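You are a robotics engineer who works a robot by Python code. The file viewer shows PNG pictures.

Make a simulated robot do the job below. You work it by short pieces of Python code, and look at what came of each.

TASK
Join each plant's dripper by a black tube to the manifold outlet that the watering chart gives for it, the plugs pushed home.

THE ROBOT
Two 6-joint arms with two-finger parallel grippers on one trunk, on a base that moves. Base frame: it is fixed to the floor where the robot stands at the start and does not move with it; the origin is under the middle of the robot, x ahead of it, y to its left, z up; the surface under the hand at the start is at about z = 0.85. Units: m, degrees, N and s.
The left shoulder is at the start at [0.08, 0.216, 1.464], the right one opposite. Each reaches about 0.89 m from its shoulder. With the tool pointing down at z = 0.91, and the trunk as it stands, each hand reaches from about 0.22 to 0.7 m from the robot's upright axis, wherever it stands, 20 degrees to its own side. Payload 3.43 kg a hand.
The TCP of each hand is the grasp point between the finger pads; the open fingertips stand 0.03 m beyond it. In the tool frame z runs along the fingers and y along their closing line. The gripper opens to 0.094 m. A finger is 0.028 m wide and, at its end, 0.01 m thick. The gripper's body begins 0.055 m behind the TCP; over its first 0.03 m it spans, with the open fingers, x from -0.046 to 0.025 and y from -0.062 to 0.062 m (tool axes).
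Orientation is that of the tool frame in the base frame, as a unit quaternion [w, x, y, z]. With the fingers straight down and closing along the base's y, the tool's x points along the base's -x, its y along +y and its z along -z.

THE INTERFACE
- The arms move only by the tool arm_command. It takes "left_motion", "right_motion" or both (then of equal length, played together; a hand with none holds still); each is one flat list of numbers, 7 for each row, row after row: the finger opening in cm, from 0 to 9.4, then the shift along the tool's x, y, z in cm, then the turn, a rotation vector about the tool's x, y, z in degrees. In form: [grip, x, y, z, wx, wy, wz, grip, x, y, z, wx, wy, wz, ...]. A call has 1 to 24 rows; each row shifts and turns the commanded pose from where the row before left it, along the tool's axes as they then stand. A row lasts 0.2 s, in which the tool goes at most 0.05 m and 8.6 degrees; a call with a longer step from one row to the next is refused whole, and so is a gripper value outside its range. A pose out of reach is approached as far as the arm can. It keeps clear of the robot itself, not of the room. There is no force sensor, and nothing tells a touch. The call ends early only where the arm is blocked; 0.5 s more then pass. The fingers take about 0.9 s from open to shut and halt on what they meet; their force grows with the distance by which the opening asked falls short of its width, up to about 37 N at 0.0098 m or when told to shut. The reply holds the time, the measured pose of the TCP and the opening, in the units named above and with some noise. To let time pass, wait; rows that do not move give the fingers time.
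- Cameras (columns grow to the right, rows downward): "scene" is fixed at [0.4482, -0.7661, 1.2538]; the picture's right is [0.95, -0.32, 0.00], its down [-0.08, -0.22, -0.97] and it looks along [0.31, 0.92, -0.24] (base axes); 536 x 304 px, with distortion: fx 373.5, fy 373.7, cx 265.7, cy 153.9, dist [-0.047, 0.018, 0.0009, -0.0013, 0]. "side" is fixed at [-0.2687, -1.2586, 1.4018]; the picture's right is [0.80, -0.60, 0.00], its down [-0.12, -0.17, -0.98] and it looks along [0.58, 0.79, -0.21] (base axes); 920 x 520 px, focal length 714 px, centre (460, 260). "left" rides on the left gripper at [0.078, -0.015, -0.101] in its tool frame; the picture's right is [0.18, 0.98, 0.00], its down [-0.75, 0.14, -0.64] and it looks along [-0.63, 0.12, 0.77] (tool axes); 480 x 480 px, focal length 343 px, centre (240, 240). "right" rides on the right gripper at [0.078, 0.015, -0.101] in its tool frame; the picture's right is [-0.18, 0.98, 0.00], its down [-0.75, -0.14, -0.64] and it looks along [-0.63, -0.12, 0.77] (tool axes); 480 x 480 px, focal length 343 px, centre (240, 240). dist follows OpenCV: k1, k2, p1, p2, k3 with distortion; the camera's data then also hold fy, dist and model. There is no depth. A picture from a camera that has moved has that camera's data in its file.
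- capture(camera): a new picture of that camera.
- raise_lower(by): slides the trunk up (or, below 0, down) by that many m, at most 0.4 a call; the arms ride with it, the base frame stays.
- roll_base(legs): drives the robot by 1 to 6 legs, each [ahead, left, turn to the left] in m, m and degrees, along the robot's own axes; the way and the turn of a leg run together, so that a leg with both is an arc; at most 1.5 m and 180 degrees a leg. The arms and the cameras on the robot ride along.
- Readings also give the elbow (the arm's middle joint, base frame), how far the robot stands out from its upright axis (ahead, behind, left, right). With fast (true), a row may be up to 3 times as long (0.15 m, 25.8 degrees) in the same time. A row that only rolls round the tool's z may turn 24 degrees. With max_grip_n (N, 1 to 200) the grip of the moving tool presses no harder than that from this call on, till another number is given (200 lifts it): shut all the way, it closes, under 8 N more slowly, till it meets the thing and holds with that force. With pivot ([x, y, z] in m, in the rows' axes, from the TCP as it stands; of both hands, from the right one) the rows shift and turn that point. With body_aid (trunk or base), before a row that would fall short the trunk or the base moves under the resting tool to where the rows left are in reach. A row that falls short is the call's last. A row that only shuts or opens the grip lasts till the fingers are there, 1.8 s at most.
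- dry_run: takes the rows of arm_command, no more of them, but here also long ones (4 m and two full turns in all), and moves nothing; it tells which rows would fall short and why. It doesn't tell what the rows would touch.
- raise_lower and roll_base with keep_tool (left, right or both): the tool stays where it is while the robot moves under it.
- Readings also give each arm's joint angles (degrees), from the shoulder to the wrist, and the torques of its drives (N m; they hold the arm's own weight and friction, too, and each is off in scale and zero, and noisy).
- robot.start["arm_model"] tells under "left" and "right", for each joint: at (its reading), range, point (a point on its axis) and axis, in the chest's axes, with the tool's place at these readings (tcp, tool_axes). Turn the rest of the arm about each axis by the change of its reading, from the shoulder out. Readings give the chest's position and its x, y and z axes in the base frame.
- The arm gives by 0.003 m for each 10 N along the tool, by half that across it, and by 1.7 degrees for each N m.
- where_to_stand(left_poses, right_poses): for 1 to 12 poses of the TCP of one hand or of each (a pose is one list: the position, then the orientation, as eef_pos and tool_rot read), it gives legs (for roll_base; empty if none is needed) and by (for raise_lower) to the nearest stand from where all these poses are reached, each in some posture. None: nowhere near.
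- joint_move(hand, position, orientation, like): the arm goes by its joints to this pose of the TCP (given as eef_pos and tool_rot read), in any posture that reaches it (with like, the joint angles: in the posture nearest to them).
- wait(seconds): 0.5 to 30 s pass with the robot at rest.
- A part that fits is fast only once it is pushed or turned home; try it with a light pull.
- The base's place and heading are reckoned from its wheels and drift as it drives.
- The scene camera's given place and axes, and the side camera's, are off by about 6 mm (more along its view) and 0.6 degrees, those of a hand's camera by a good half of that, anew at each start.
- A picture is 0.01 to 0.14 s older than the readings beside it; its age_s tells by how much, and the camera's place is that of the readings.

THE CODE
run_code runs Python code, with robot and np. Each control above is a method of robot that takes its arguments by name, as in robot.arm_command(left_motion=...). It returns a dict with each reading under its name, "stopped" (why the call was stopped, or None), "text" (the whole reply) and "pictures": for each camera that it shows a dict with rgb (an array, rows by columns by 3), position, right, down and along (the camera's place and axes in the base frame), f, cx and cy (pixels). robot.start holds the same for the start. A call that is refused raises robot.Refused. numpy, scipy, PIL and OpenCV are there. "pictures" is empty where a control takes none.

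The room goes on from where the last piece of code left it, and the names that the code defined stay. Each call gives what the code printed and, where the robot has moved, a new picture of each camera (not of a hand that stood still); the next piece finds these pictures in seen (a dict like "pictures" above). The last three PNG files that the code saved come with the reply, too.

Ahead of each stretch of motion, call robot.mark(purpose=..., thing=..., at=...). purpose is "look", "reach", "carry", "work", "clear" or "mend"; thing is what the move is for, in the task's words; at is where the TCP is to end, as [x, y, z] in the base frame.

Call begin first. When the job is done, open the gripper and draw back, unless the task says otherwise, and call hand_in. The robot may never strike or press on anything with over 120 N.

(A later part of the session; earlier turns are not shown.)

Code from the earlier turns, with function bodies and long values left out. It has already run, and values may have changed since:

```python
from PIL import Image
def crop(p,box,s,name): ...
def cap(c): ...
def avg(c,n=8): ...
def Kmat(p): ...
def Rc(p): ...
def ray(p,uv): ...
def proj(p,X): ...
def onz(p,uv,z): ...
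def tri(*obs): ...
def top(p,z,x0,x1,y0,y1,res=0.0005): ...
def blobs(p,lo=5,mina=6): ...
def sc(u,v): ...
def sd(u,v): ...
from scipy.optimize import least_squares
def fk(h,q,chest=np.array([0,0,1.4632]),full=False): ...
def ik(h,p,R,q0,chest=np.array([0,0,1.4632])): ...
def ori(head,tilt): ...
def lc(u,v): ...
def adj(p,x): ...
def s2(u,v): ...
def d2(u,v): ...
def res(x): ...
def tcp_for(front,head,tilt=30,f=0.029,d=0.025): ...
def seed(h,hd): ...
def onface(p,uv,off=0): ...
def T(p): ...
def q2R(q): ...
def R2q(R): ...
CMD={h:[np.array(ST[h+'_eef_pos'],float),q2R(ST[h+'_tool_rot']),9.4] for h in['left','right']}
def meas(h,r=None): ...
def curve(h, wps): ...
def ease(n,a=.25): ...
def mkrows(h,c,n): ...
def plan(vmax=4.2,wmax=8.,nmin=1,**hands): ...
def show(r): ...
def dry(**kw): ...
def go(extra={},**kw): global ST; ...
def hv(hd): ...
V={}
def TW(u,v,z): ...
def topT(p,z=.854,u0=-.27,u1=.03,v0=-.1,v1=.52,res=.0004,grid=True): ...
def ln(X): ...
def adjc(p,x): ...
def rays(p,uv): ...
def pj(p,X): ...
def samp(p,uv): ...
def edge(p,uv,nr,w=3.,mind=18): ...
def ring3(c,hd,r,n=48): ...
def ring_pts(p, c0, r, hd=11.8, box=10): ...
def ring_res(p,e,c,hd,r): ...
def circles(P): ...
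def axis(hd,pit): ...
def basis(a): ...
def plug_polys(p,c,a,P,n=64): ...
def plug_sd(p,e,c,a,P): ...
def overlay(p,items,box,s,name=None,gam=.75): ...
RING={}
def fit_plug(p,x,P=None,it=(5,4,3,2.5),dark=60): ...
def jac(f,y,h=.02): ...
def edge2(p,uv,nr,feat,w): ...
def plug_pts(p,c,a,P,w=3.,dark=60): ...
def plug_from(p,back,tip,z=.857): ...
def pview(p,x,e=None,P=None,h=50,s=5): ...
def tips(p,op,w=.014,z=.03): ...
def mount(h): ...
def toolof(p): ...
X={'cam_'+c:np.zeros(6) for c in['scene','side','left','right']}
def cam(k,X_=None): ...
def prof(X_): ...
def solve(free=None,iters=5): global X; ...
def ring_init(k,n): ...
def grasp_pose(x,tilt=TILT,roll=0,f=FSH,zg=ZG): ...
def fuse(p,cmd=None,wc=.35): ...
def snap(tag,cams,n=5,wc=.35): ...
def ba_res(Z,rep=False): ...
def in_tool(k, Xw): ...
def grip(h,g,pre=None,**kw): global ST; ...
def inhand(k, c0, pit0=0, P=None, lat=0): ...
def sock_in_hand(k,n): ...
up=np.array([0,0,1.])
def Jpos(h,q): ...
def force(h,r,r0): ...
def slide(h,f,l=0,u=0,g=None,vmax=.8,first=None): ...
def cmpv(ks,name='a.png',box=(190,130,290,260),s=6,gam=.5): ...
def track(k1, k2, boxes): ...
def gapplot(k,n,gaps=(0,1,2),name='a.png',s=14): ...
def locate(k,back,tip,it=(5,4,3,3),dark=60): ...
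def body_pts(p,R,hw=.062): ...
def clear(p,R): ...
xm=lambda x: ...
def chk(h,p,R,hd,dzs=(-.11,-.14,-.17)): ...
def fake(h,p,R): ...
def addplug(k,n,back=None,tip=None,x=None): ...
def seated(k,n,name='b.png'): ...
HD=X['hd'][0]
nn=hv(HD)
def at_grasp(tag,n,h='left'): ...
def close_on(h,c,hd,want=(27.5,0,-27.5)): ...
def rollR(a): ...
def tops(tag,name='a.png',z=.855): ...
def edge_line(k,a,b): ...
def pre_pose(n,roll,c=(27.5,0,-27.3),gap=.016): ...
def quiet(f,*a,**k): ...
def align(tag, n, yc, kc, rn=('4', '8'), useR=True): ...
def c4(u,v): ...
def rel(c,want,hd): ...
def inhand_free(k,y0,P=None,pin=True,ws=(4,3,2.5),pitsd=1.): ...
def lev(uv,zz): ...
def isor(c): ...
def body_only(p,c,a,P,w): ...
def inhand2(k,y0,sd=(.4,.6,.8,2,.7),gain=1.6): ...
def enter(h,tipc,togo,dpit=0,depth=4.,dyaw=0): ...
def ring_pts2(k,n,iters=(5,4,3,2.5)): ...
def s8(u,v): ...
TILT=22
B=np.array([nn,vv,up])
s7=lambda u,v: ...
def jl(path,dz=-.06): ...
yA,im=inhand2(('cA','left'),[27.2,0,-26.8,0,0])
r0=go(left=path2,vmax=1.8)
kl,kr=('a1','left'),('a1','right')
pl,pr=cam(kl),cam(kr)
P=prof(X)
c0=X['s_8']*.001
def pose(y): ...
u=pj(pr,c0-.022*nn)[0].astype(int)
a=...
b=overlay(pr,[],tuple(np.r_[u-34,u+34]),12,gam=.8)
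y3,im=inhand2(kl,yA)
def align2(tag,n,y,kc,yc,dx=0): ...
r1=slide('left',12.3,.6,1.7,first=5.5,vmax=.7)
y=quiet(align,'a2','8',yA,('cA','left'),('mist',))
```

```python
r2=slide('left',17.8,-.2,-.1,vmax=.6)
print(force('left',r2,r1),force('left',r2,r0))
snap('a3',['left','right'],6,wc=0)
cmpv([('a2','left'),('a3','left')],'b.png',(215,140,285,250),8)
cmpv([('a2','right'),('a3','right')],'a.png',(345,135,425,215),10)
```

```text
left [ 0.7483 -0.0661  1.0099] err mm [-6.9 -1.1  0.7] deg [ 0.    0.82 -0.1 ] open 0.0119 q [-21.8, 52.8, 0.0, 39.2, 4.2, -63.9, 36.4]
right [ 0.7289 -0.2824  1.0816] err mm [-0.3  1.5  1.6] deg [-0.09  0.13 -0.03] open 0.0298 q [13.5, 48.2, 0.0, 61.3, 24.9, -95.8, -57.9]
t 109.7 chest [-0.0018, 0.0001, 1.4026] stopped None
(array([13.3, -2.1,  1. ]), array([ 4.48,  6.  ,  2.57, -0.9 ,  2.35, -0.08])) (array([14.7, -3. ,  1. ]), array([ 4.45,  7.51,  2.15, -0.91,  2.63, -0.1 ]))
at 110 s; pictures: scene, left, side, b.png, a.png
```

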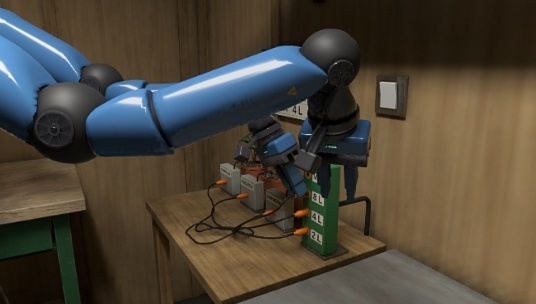

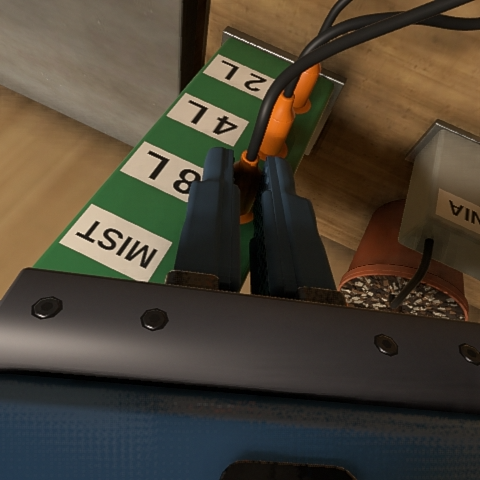

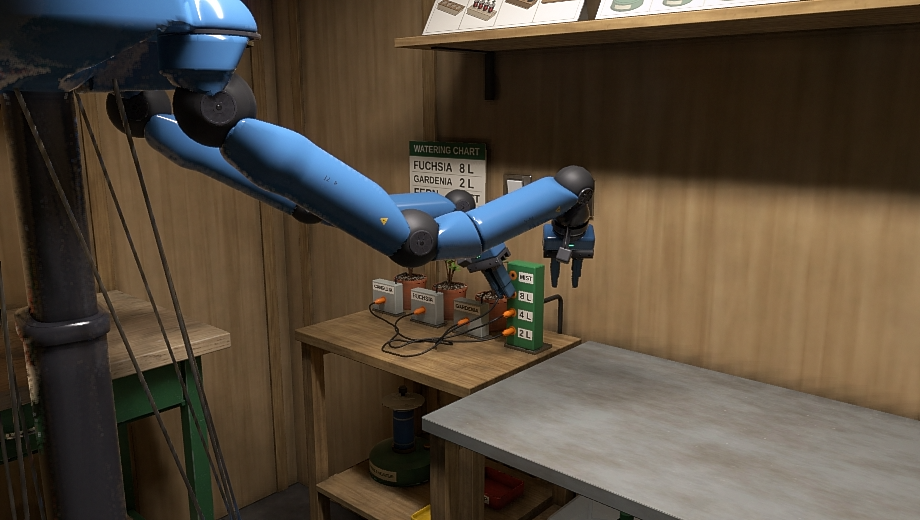

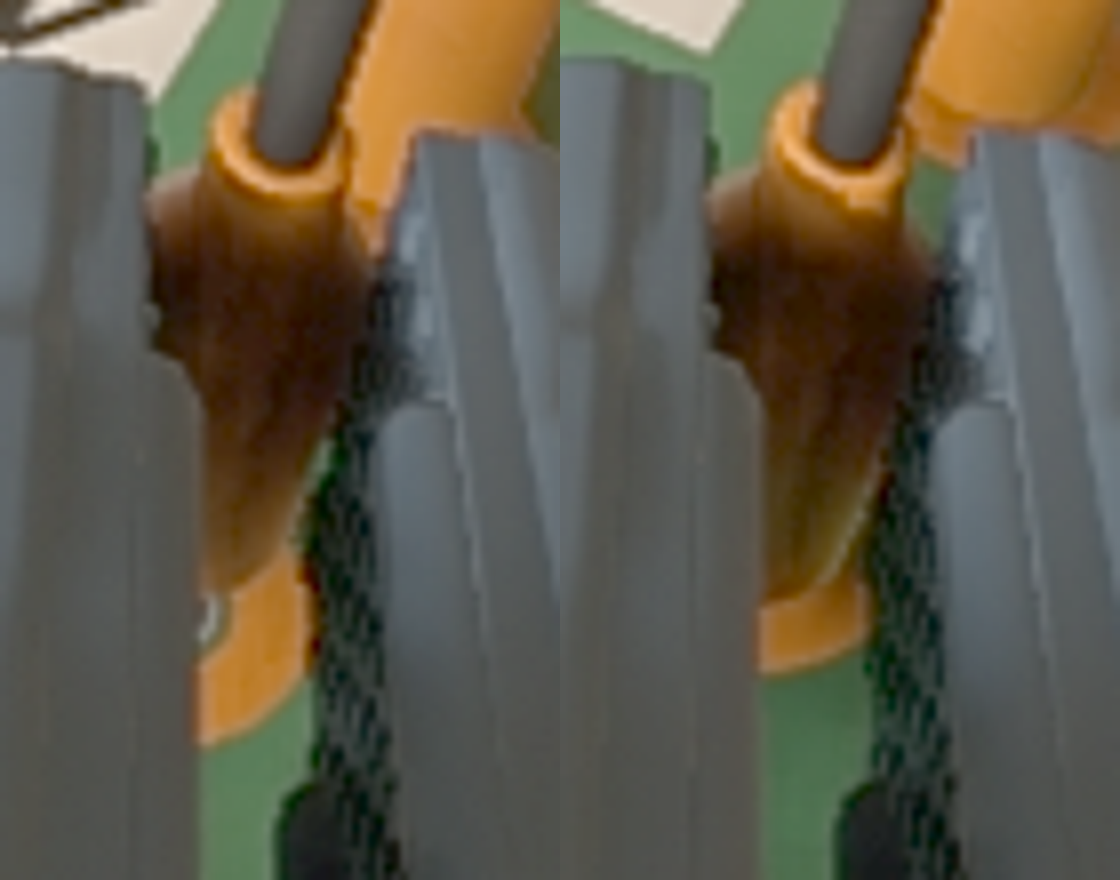

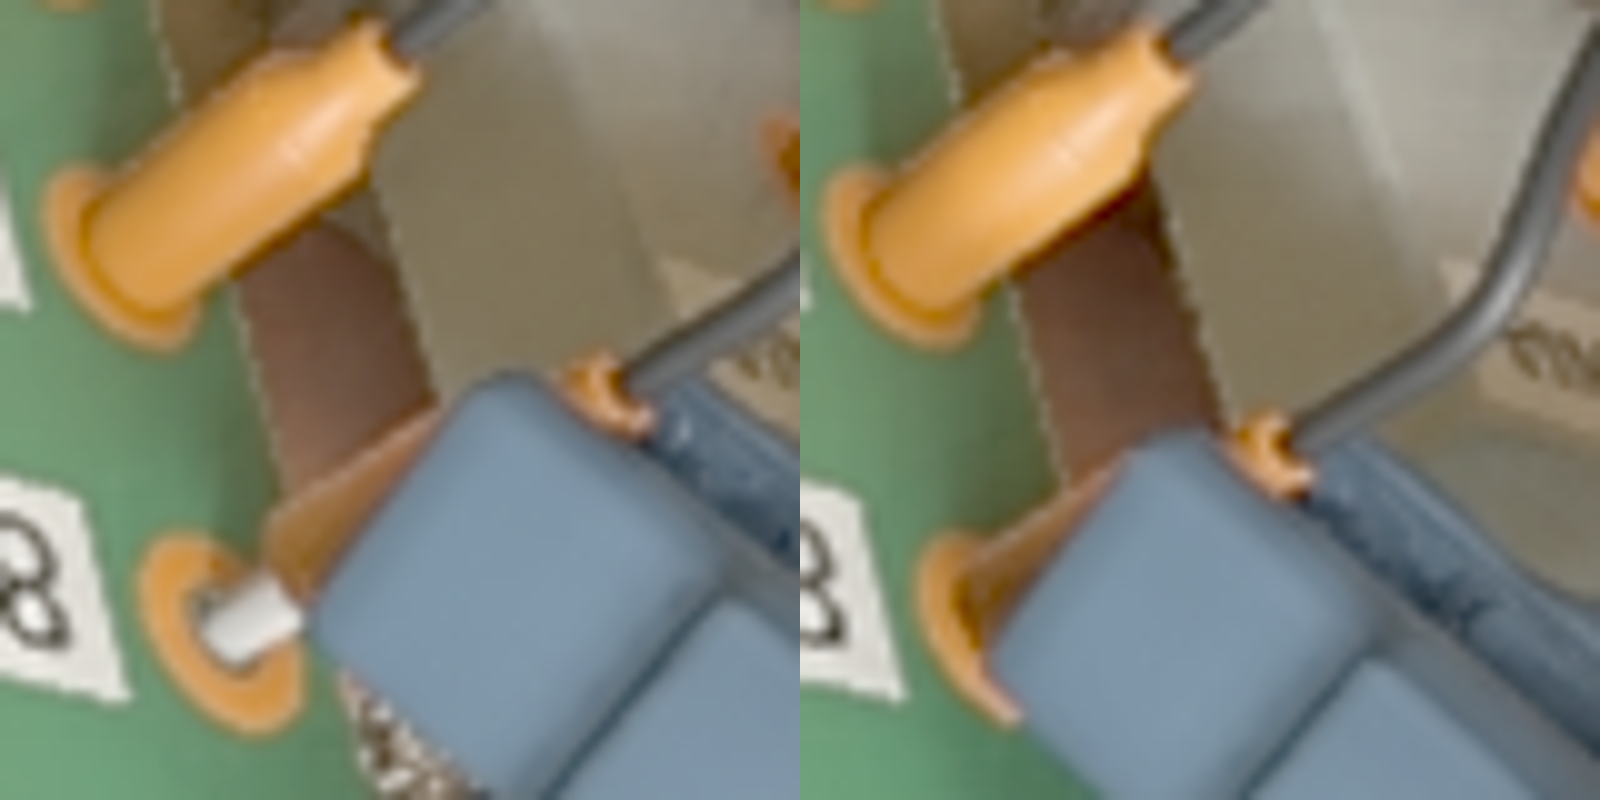

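```python
k=('a3','right');fuse(V[k],None);RING[k,'mist']=ring_pts2(k,'mist',(3,3,2.5,2));RING[k,'4']=ring_pts2(k,'4',(3,3,2.5,2));RING[k,'8']=ring_pts2(k,'8',(3,3,2.5,2));RING[k,'2']=ring_pts2(k,'2',(3,3,2.5,2))
quiet(solve,lambda q:q==('v',k),3)
seated(k,'4','c.png');seated(k,'2','c.png')
pr=cam(k);c0=X['s_8']*.001;ims=[]
for g_ in(0,1.5):
    ims.append(np.array(overlay(pr,[(h,(0,255,0),1) for h in plug_polys(pr,c0-g_*.001*nn,nn,dict(prof(X),Lp=.5))[:4]]+[(pj(pr,ring3(c0,HD,.0106)),(0,255,255),1)],(350,165,410,215),13)))
Image.fromarray(np.hstack(ims)).save('a.png')
```

```text
4 gap,lat,up,yaw,pitch [-0.63  0.06  0.09 -0.19 -0.97] 53
2 gap,lat,up,yaw,pitch [-0.72  0.08  0.09 -0.47 -0.88] 54
at 110 s; pictures: c.png, a.png
```

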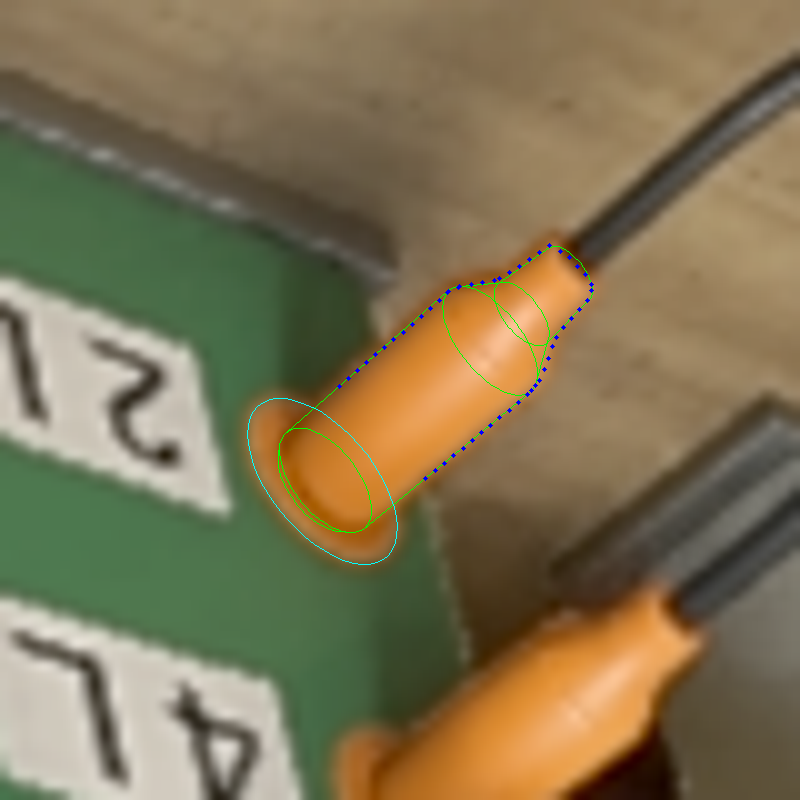

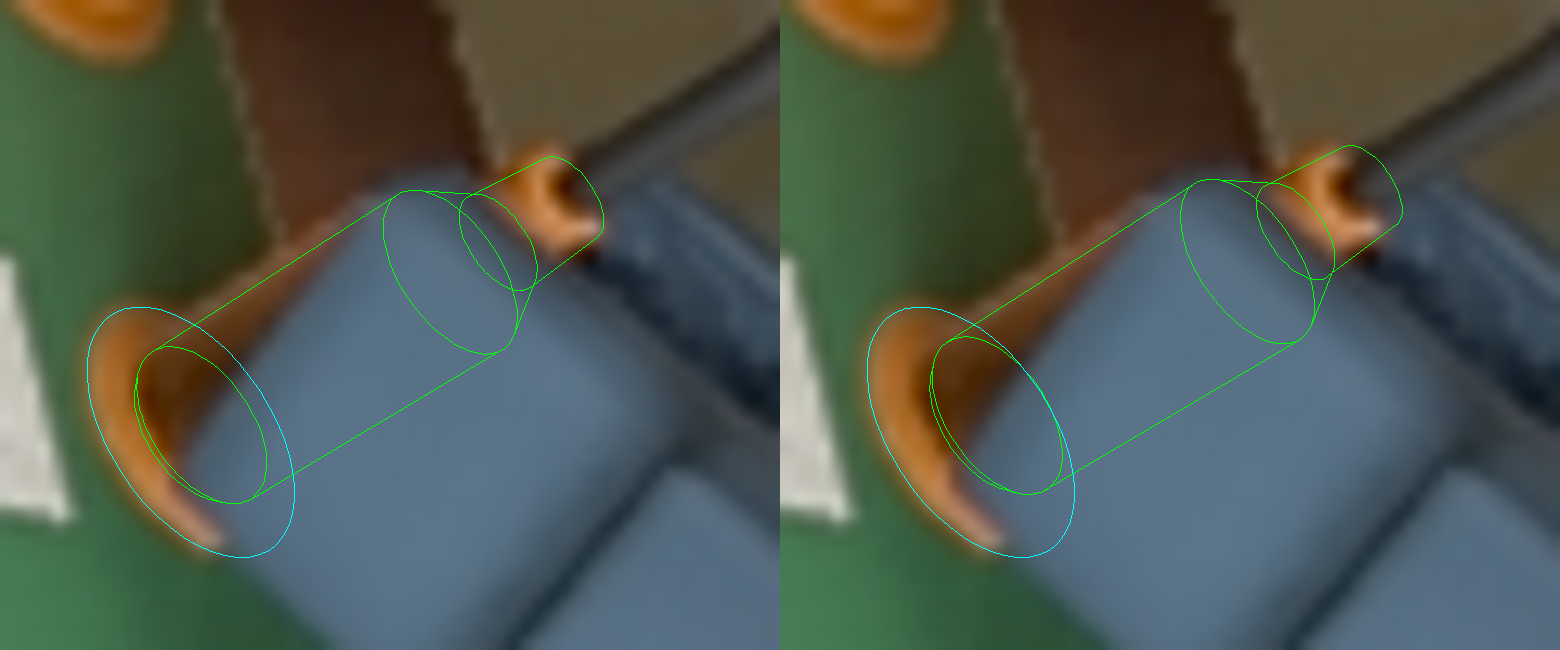

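```python
r3=slide('left',-10.8)
print(force('left',r3,r0),force('left',r3,r2))
snap('a4',['left','right'],6,wc=0)
cmpv([('a3','left'),('a4','left')],'b.png',(215,140,285,250),8)
cmpv([('a3','right'),('a4','right')],'a.png',(345,135,425,215),10)
print(track(('a3','left'),('a4','left'),[(125,145,185,195),(75,215,160,265)]).round(2))
```

```text
left [ 0.7478 -0.0661  1.0095] err mm [3.2 1.  0.3] deg [ 0.04 -0.07  0.29] open 0.0119 q [-22.2, 50.3, 0.0, 44.4, 3.5, -65.3, 37.1]
right [ 0.7336 -0.2824  1.0782] err mm [ 4.4  1.5 -1.8] deg [-0.04  0.28  0.01] open 0.0298 q [13.5, 48.3, 0.0, 61.2, 25.0, -95.8, -57.9]
t 110.4 chest [0.0035, 0.0006, 1.4021] stopped None
(array([-4.6, -0.3,  1.6]), array([-2.02,  0.61, -0.74,  0.55, -0.54, -0.02])) (array([-19.5,   3. ,   0.5]), array([-6.47, -6.9 , -2.89,  1.46, -3.17,  0.08]))
[[ 0.05 -0.74  0.98]
 [-0.02 -0.25  0.99]]
at 110 s; pictures: scene, right, side, b.png, a.png
```

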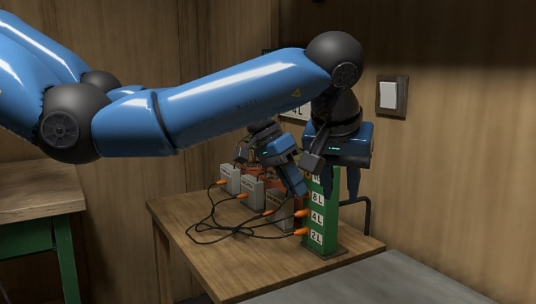

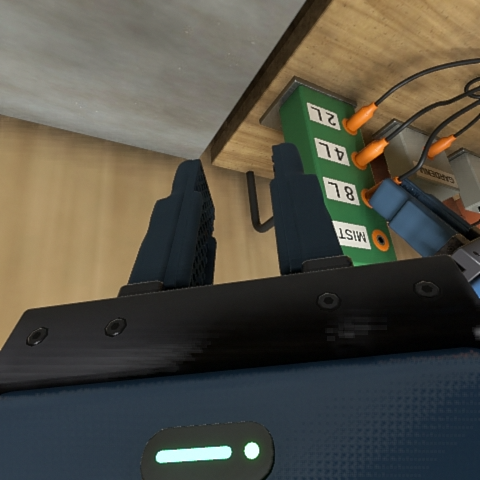

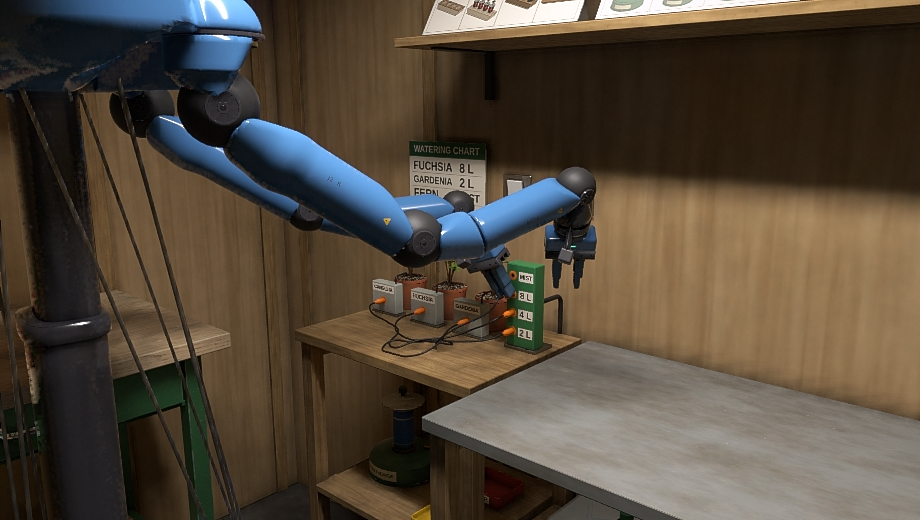

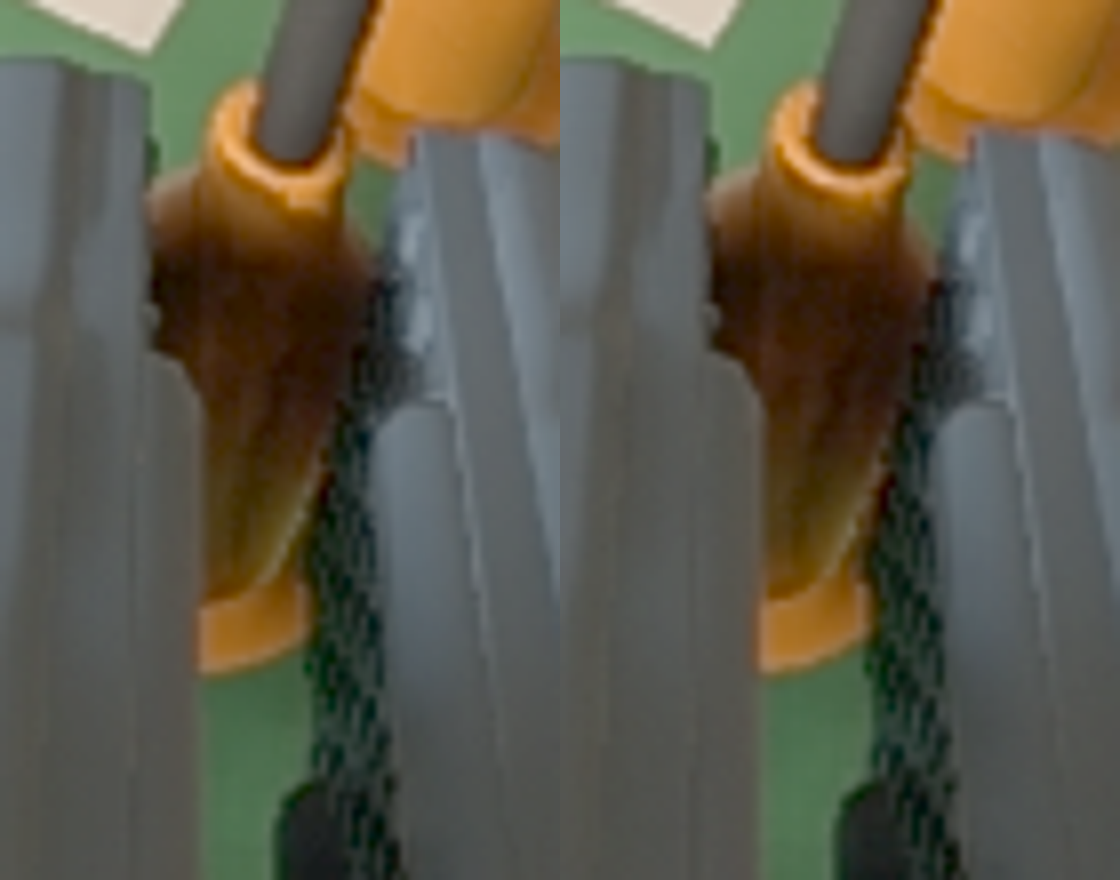

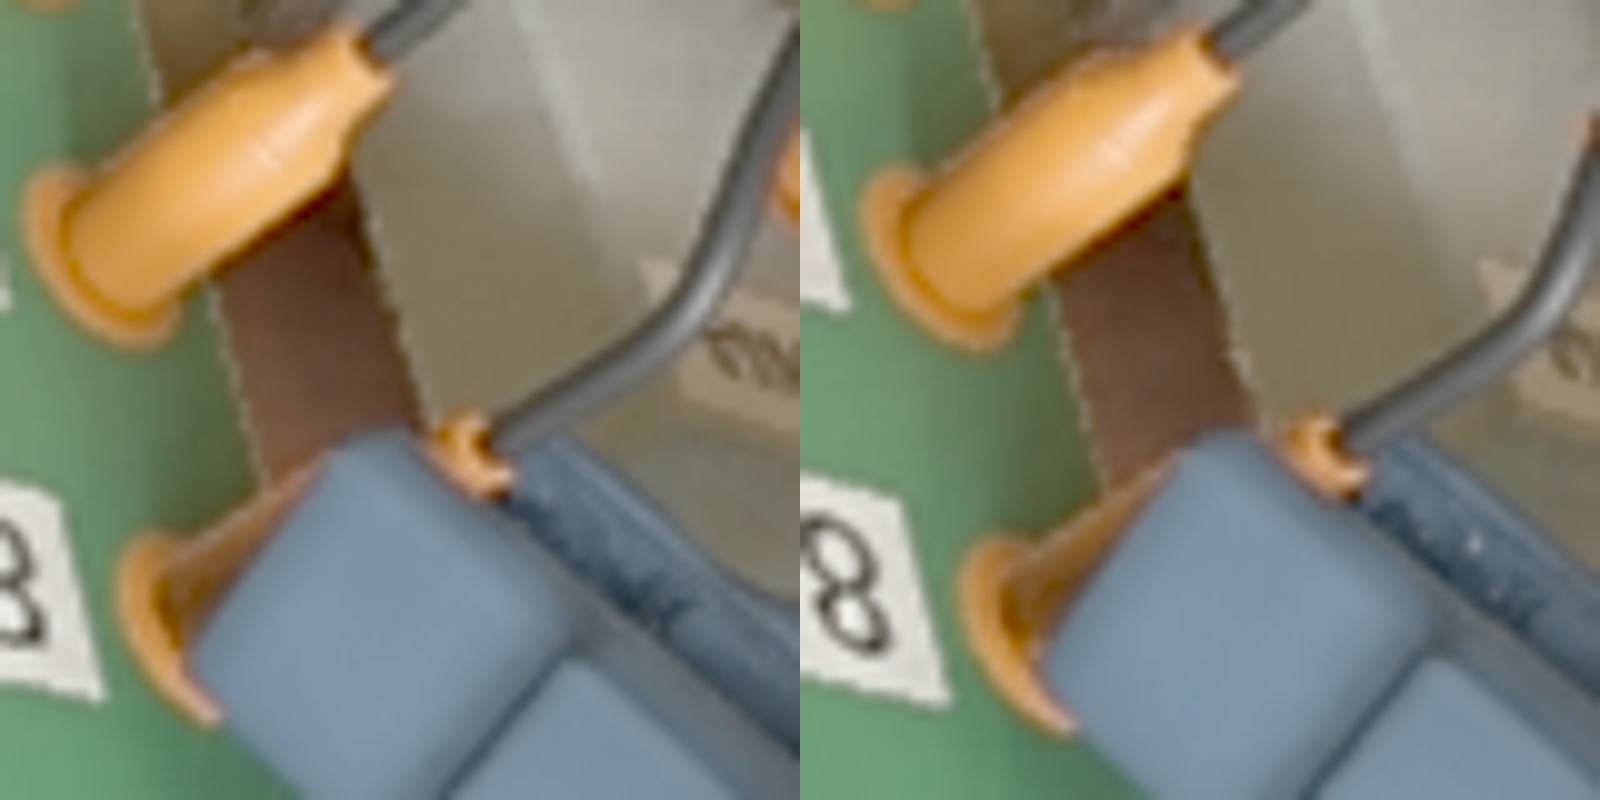

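```python
p,R,g=CMD['left']
pf,Rf=TW(-.15,.20,1.07),ori(HD+3,18)
pk=fake('left',pf,Rf)
print({n:pj(pk,X['s_'+n]*.001)[0].round(0).tolist() for n in('2','4','8','gard','fuch','cam')})
path=[(p-R[:,2]*.035,R,4.),(TW(-.10,.09,1.075),rollR(-10)@ori(HD,20),5.),(pf,Rf,5.)]
jl(path)
```

```text
{'2': [2.0, 122.0], '4': [-20.0, 156.0], '8': [-46.0, 196.0], 'gard': [156.0, 150.0], 'fuch': [299.0, 180.0], 'cam': [424.0, 206.0]}
[ 0.73  -0.059  1.04 ] [(-0.06, np.float64(0.0), [57.0, -74.0, 37.0])]
[ 0.662 -0.002  1.075] [(-0.06, np.float64(0.0), [82.0, -98.0, 34.0])]
[0.591 0.096 1.07 ] [(-0.06, np.float64(0.0), [101.0, -112.0, 26.0])]
at 110 s; pictures: none, as the robot has not moved
```

```python
pf,Rf=TW(-.15,.20,1.07),ori(HD+3,30)
pk=fake('left',pf,Rf)
print({n:pj(pk,X['s_'+n]*.001)[0].round(0).tolist() for n in('2','4','8','gard','fuch','cam')})
robot.mark(purpose='clear',thing='Fuchsia tube plug',at=pf.round(4).tolist())
grip('left',2.8)
p,R,g=CMD['left']
path=[(p-R[:,2]*.035,R,3.),(TW(-.10,.09,1.07),rollR(-10)@ori(HD,26),4.),(pf,Rf,4.)]
r=go(left=path,vmax=3)
snap('z',['left','right'],8,wc=0);snap('z',['scene','side'],8)
overlay(cam(('z','scene')),[],(150,150,350,290),7,'a.png');overlay(cam(('z','side')),[],(345,230,565,370),7,'c.png')
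Image.fromarray(np.hstack([V['z','left']['rgb'][:300],V['z','right']['rgb'][:300]])).resize((1920,600),Image.BICUBIC).save('b.png')
```

```text
{'2': [-4.0, 65.0], '4': [-23.0, 106.0], '8': [-43.0, 151.0], 'gard': [160.0, 97.0], 'fuch': [311.0, 131.0], 'cam': [441.0, 161.0]}
left [ 0.7433 -0.0685  1.0106] err mm [-1.3 -1.4  1.4] deg [ 0.04 -0.07  0.29] open 0.0283 q [-22.3, 50.0, 0.0, 44.9, 3.4, -65.6, 37.3]
right [ 0.7315 -0.2843  1.0788] err mm [ 2.3 -0.4 -1.2] deg [-0.04  0.28  0.01] open 0.0298 q [13.5, 48.3, 0.0, 61.3, 24.9, -95.8, -57.9]
t 111.6 chest [0.0002, 0.0006, 1.4022] stopped None
left [0.5898 0.0957 1.0712] err mm [-1.2 -0.4  1.2] deg [-0.06  0.07 -0.11] open 0.0403 q [-19.5, 21.2, 0.0, 107.6, -16.5, -102.8, 26.6]
right [ 0.7315 -0.2844  1.0789] err mm [ 2.3 -0.5 -1.1] deg [-0.04  0.28  0.01] open 0.0298 q [13.5, 48.3, 0.0, 61.3, 24.9, -95.8, -57.9]
t 114.4 chest [0.0001, 0.0007, 1.4022] stopped None
at 114 s; pictures: scene, left, side, a.png, c.png, b.png
```

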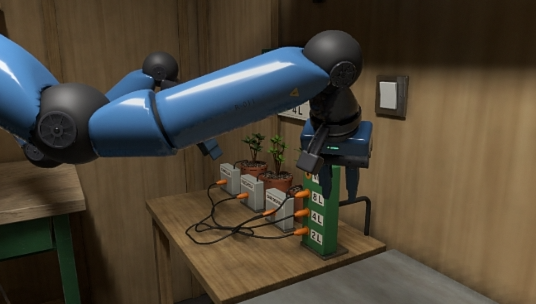

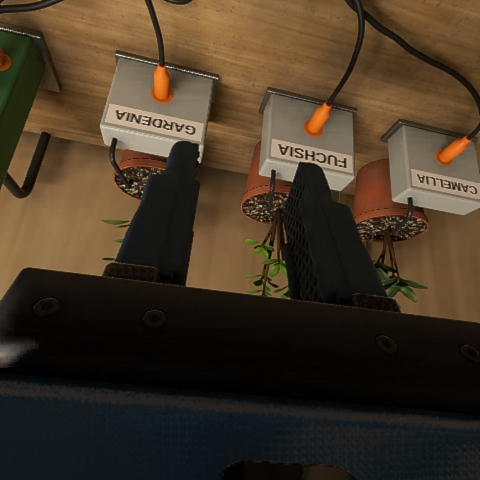

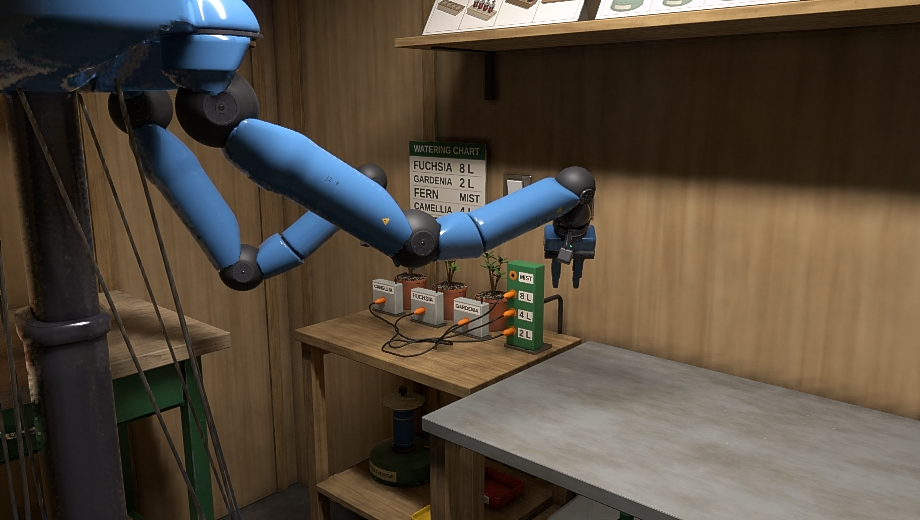

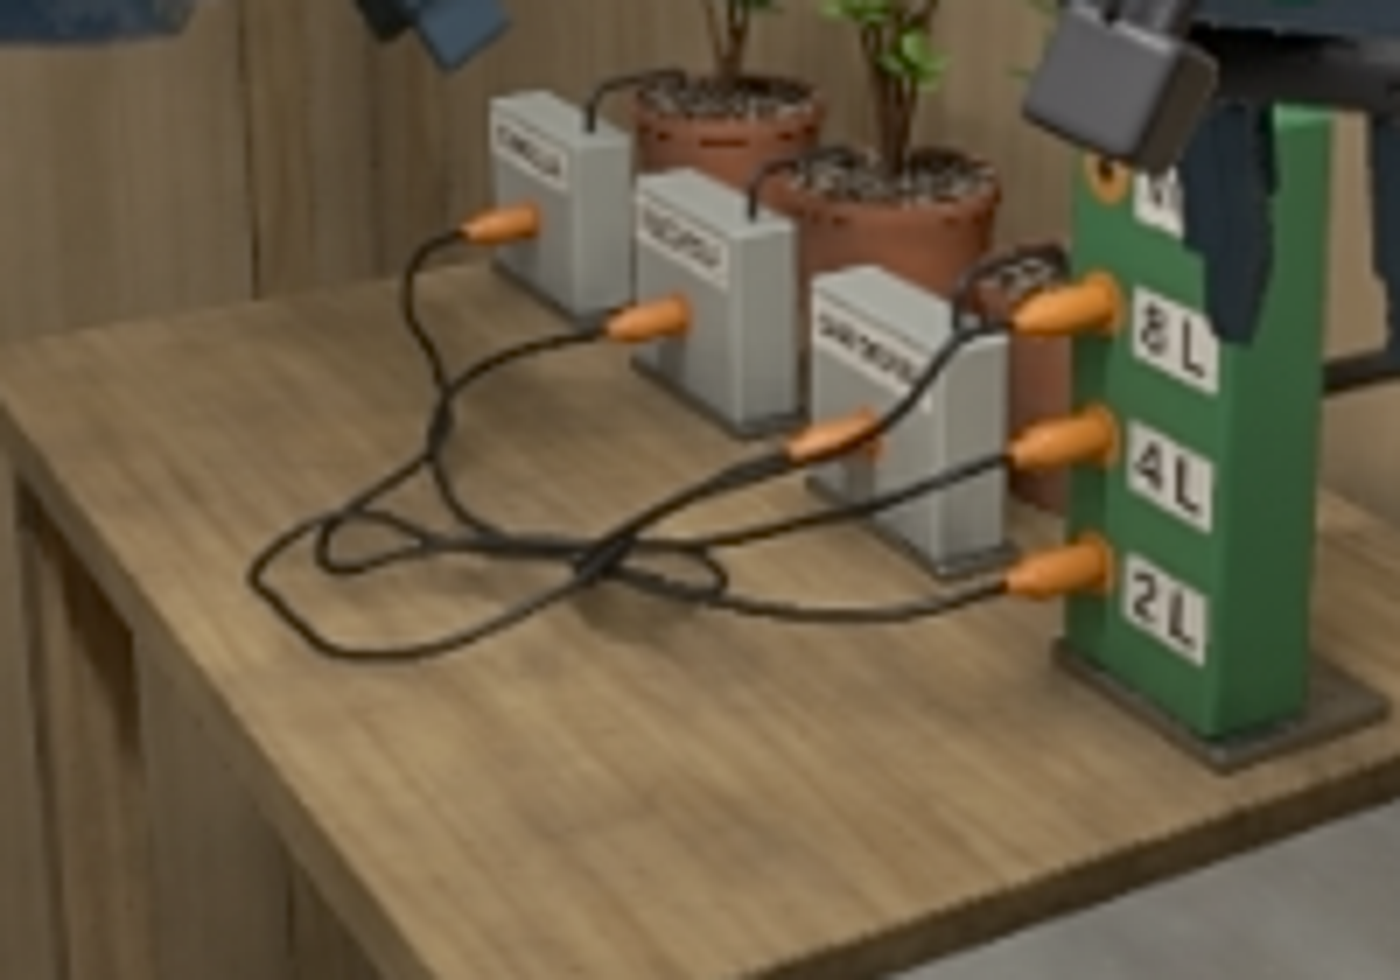

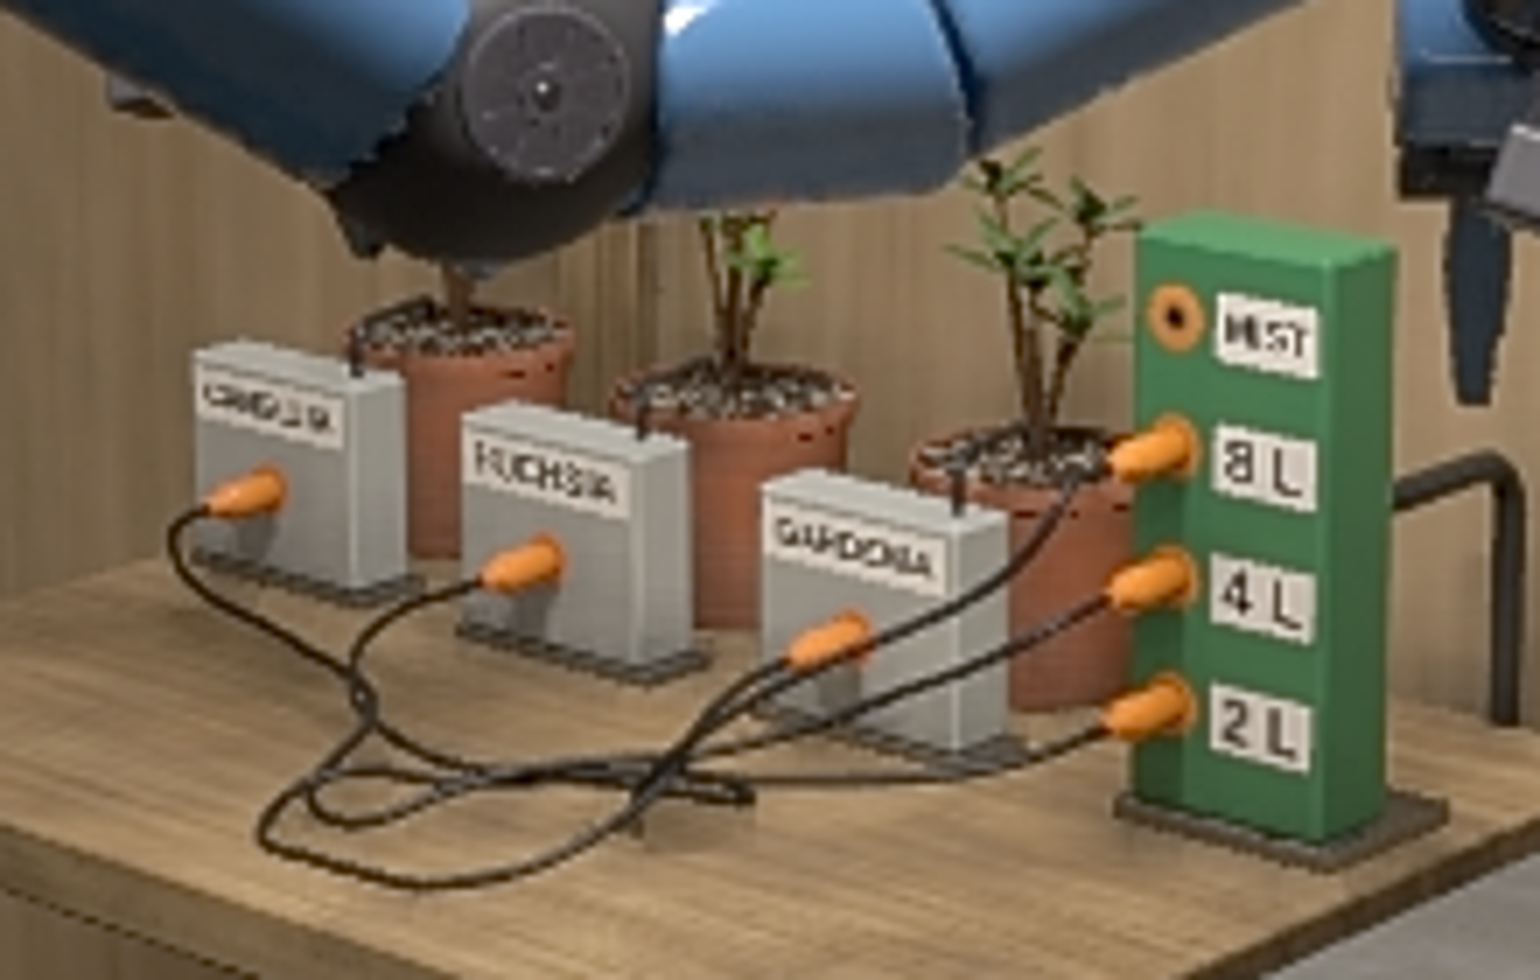

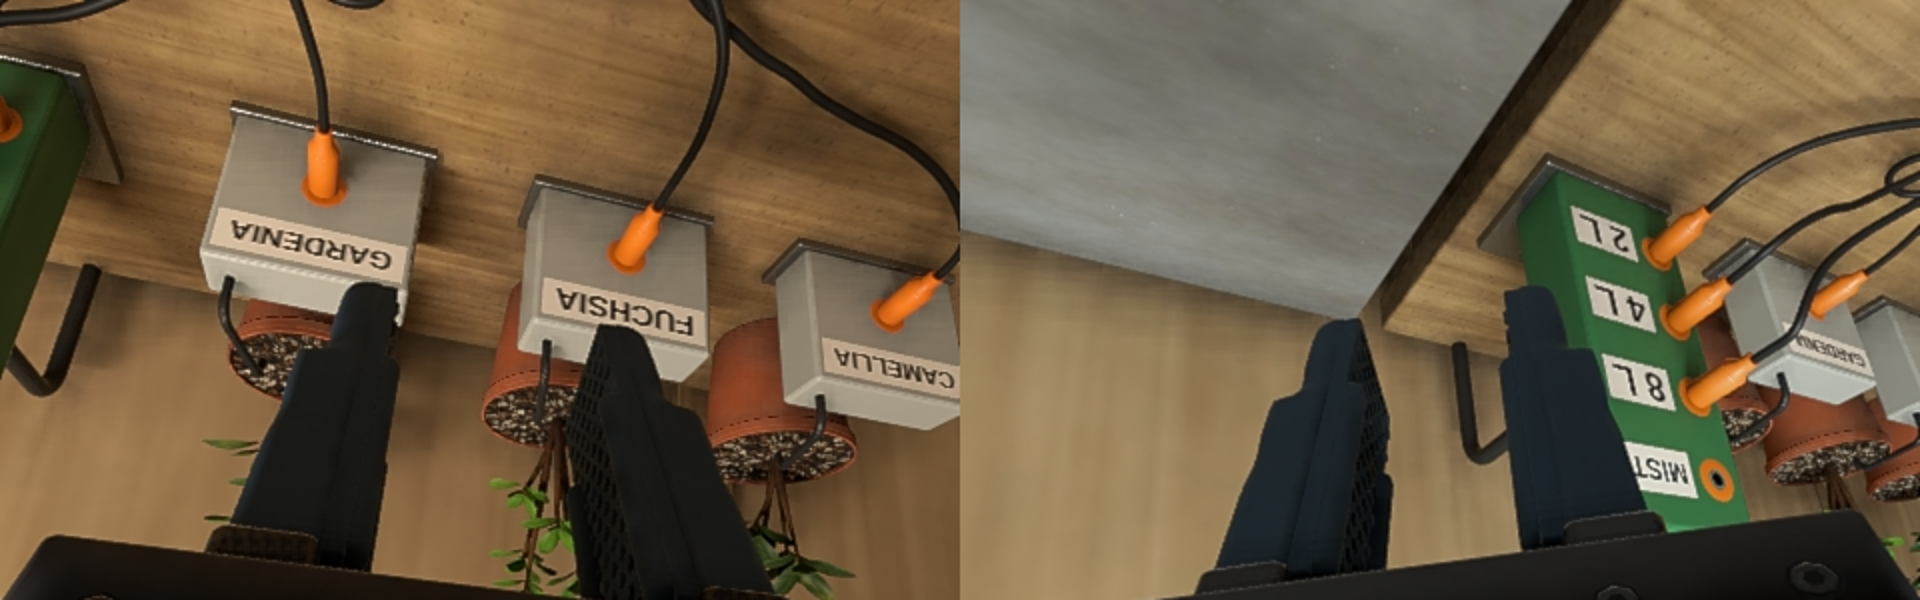

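```python
ims=[]
for k,ns in((('z','left'),('gard','fuch','cam')),(('z','right'),('2','4','8'))):
    fuse(V[k],None)
    for n in ns+(('mist',) if k[1]=='right' else ()): RING[k,n]=ring_pts2(k,n,(3,3,2.5,2))
    quiet(solve,lambda q:q==('v',k),3)
    for n in ns:
        seated(k,n,'t.png');ims.append(np.array(Image.open('t.png').resize((500,500))))
Image.fromarray(np.vstack([np.hstack(ims[:3]),np.hstack(ims[3:])])).save('a.png')
Image.fromarray(V['mA','left']['rgb'][:320]).resize((1440,960),Image.BICUBIC).save('b.png')
ks=[k for k in V if k[1] in('left','right') and k[0] in('h0','h1','h2','h3','h4','h5','h6','h7')];print(ks)
Image.fromarray(np.vstack([np.hstack([V[k]['rgb'][:300] for k in ks[i:i+3]]+[np.zeros((300,480,3),np.uint8)]*(3-len(ks[i:i+3]))) for i in range(0,len(ks),3)])).save('c.png')
```

```text
gard gap,lat,up,yaw,pitch [ 0.06 -0.26  0.04  0.69  0.24] 57
fuch gap,lat,up,yaw,pitch [-0.42 -0.1  -0.03  0.63  0.88] 51
cam gap,lat,up,yaw,pitch [-0.62 -0.02 -0.02  0.75  1.23] 51
2 gap,lat,up,yaw,pitch [-0.66  0.08  0.08 -0.57 -0.94] 53
4 gap,lat,up,yaw,pitch [-0.73  0.1   0.16 -0.03 -0.58] 56
8 gap,lat,up,yaw,pitch [-0.99  0.07  0.11  0.06 -0.31] 51
[('h1', 'left'), ('h1', 'right'), ('h2', 'left'), ('h2', 'right'), ('h0', 'left'), ('h0', 'right'), ('h3', 'left'), ('h4', 'left'), ('h4', 'right'), ('h5', 'left'), ('h5', 'right'), ('h6', 'left'), ('h6', 'right'), ('h7', 'left'), ('h7', 'right')]
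at 114 s; pictures: a.png, b.png, c.png
```

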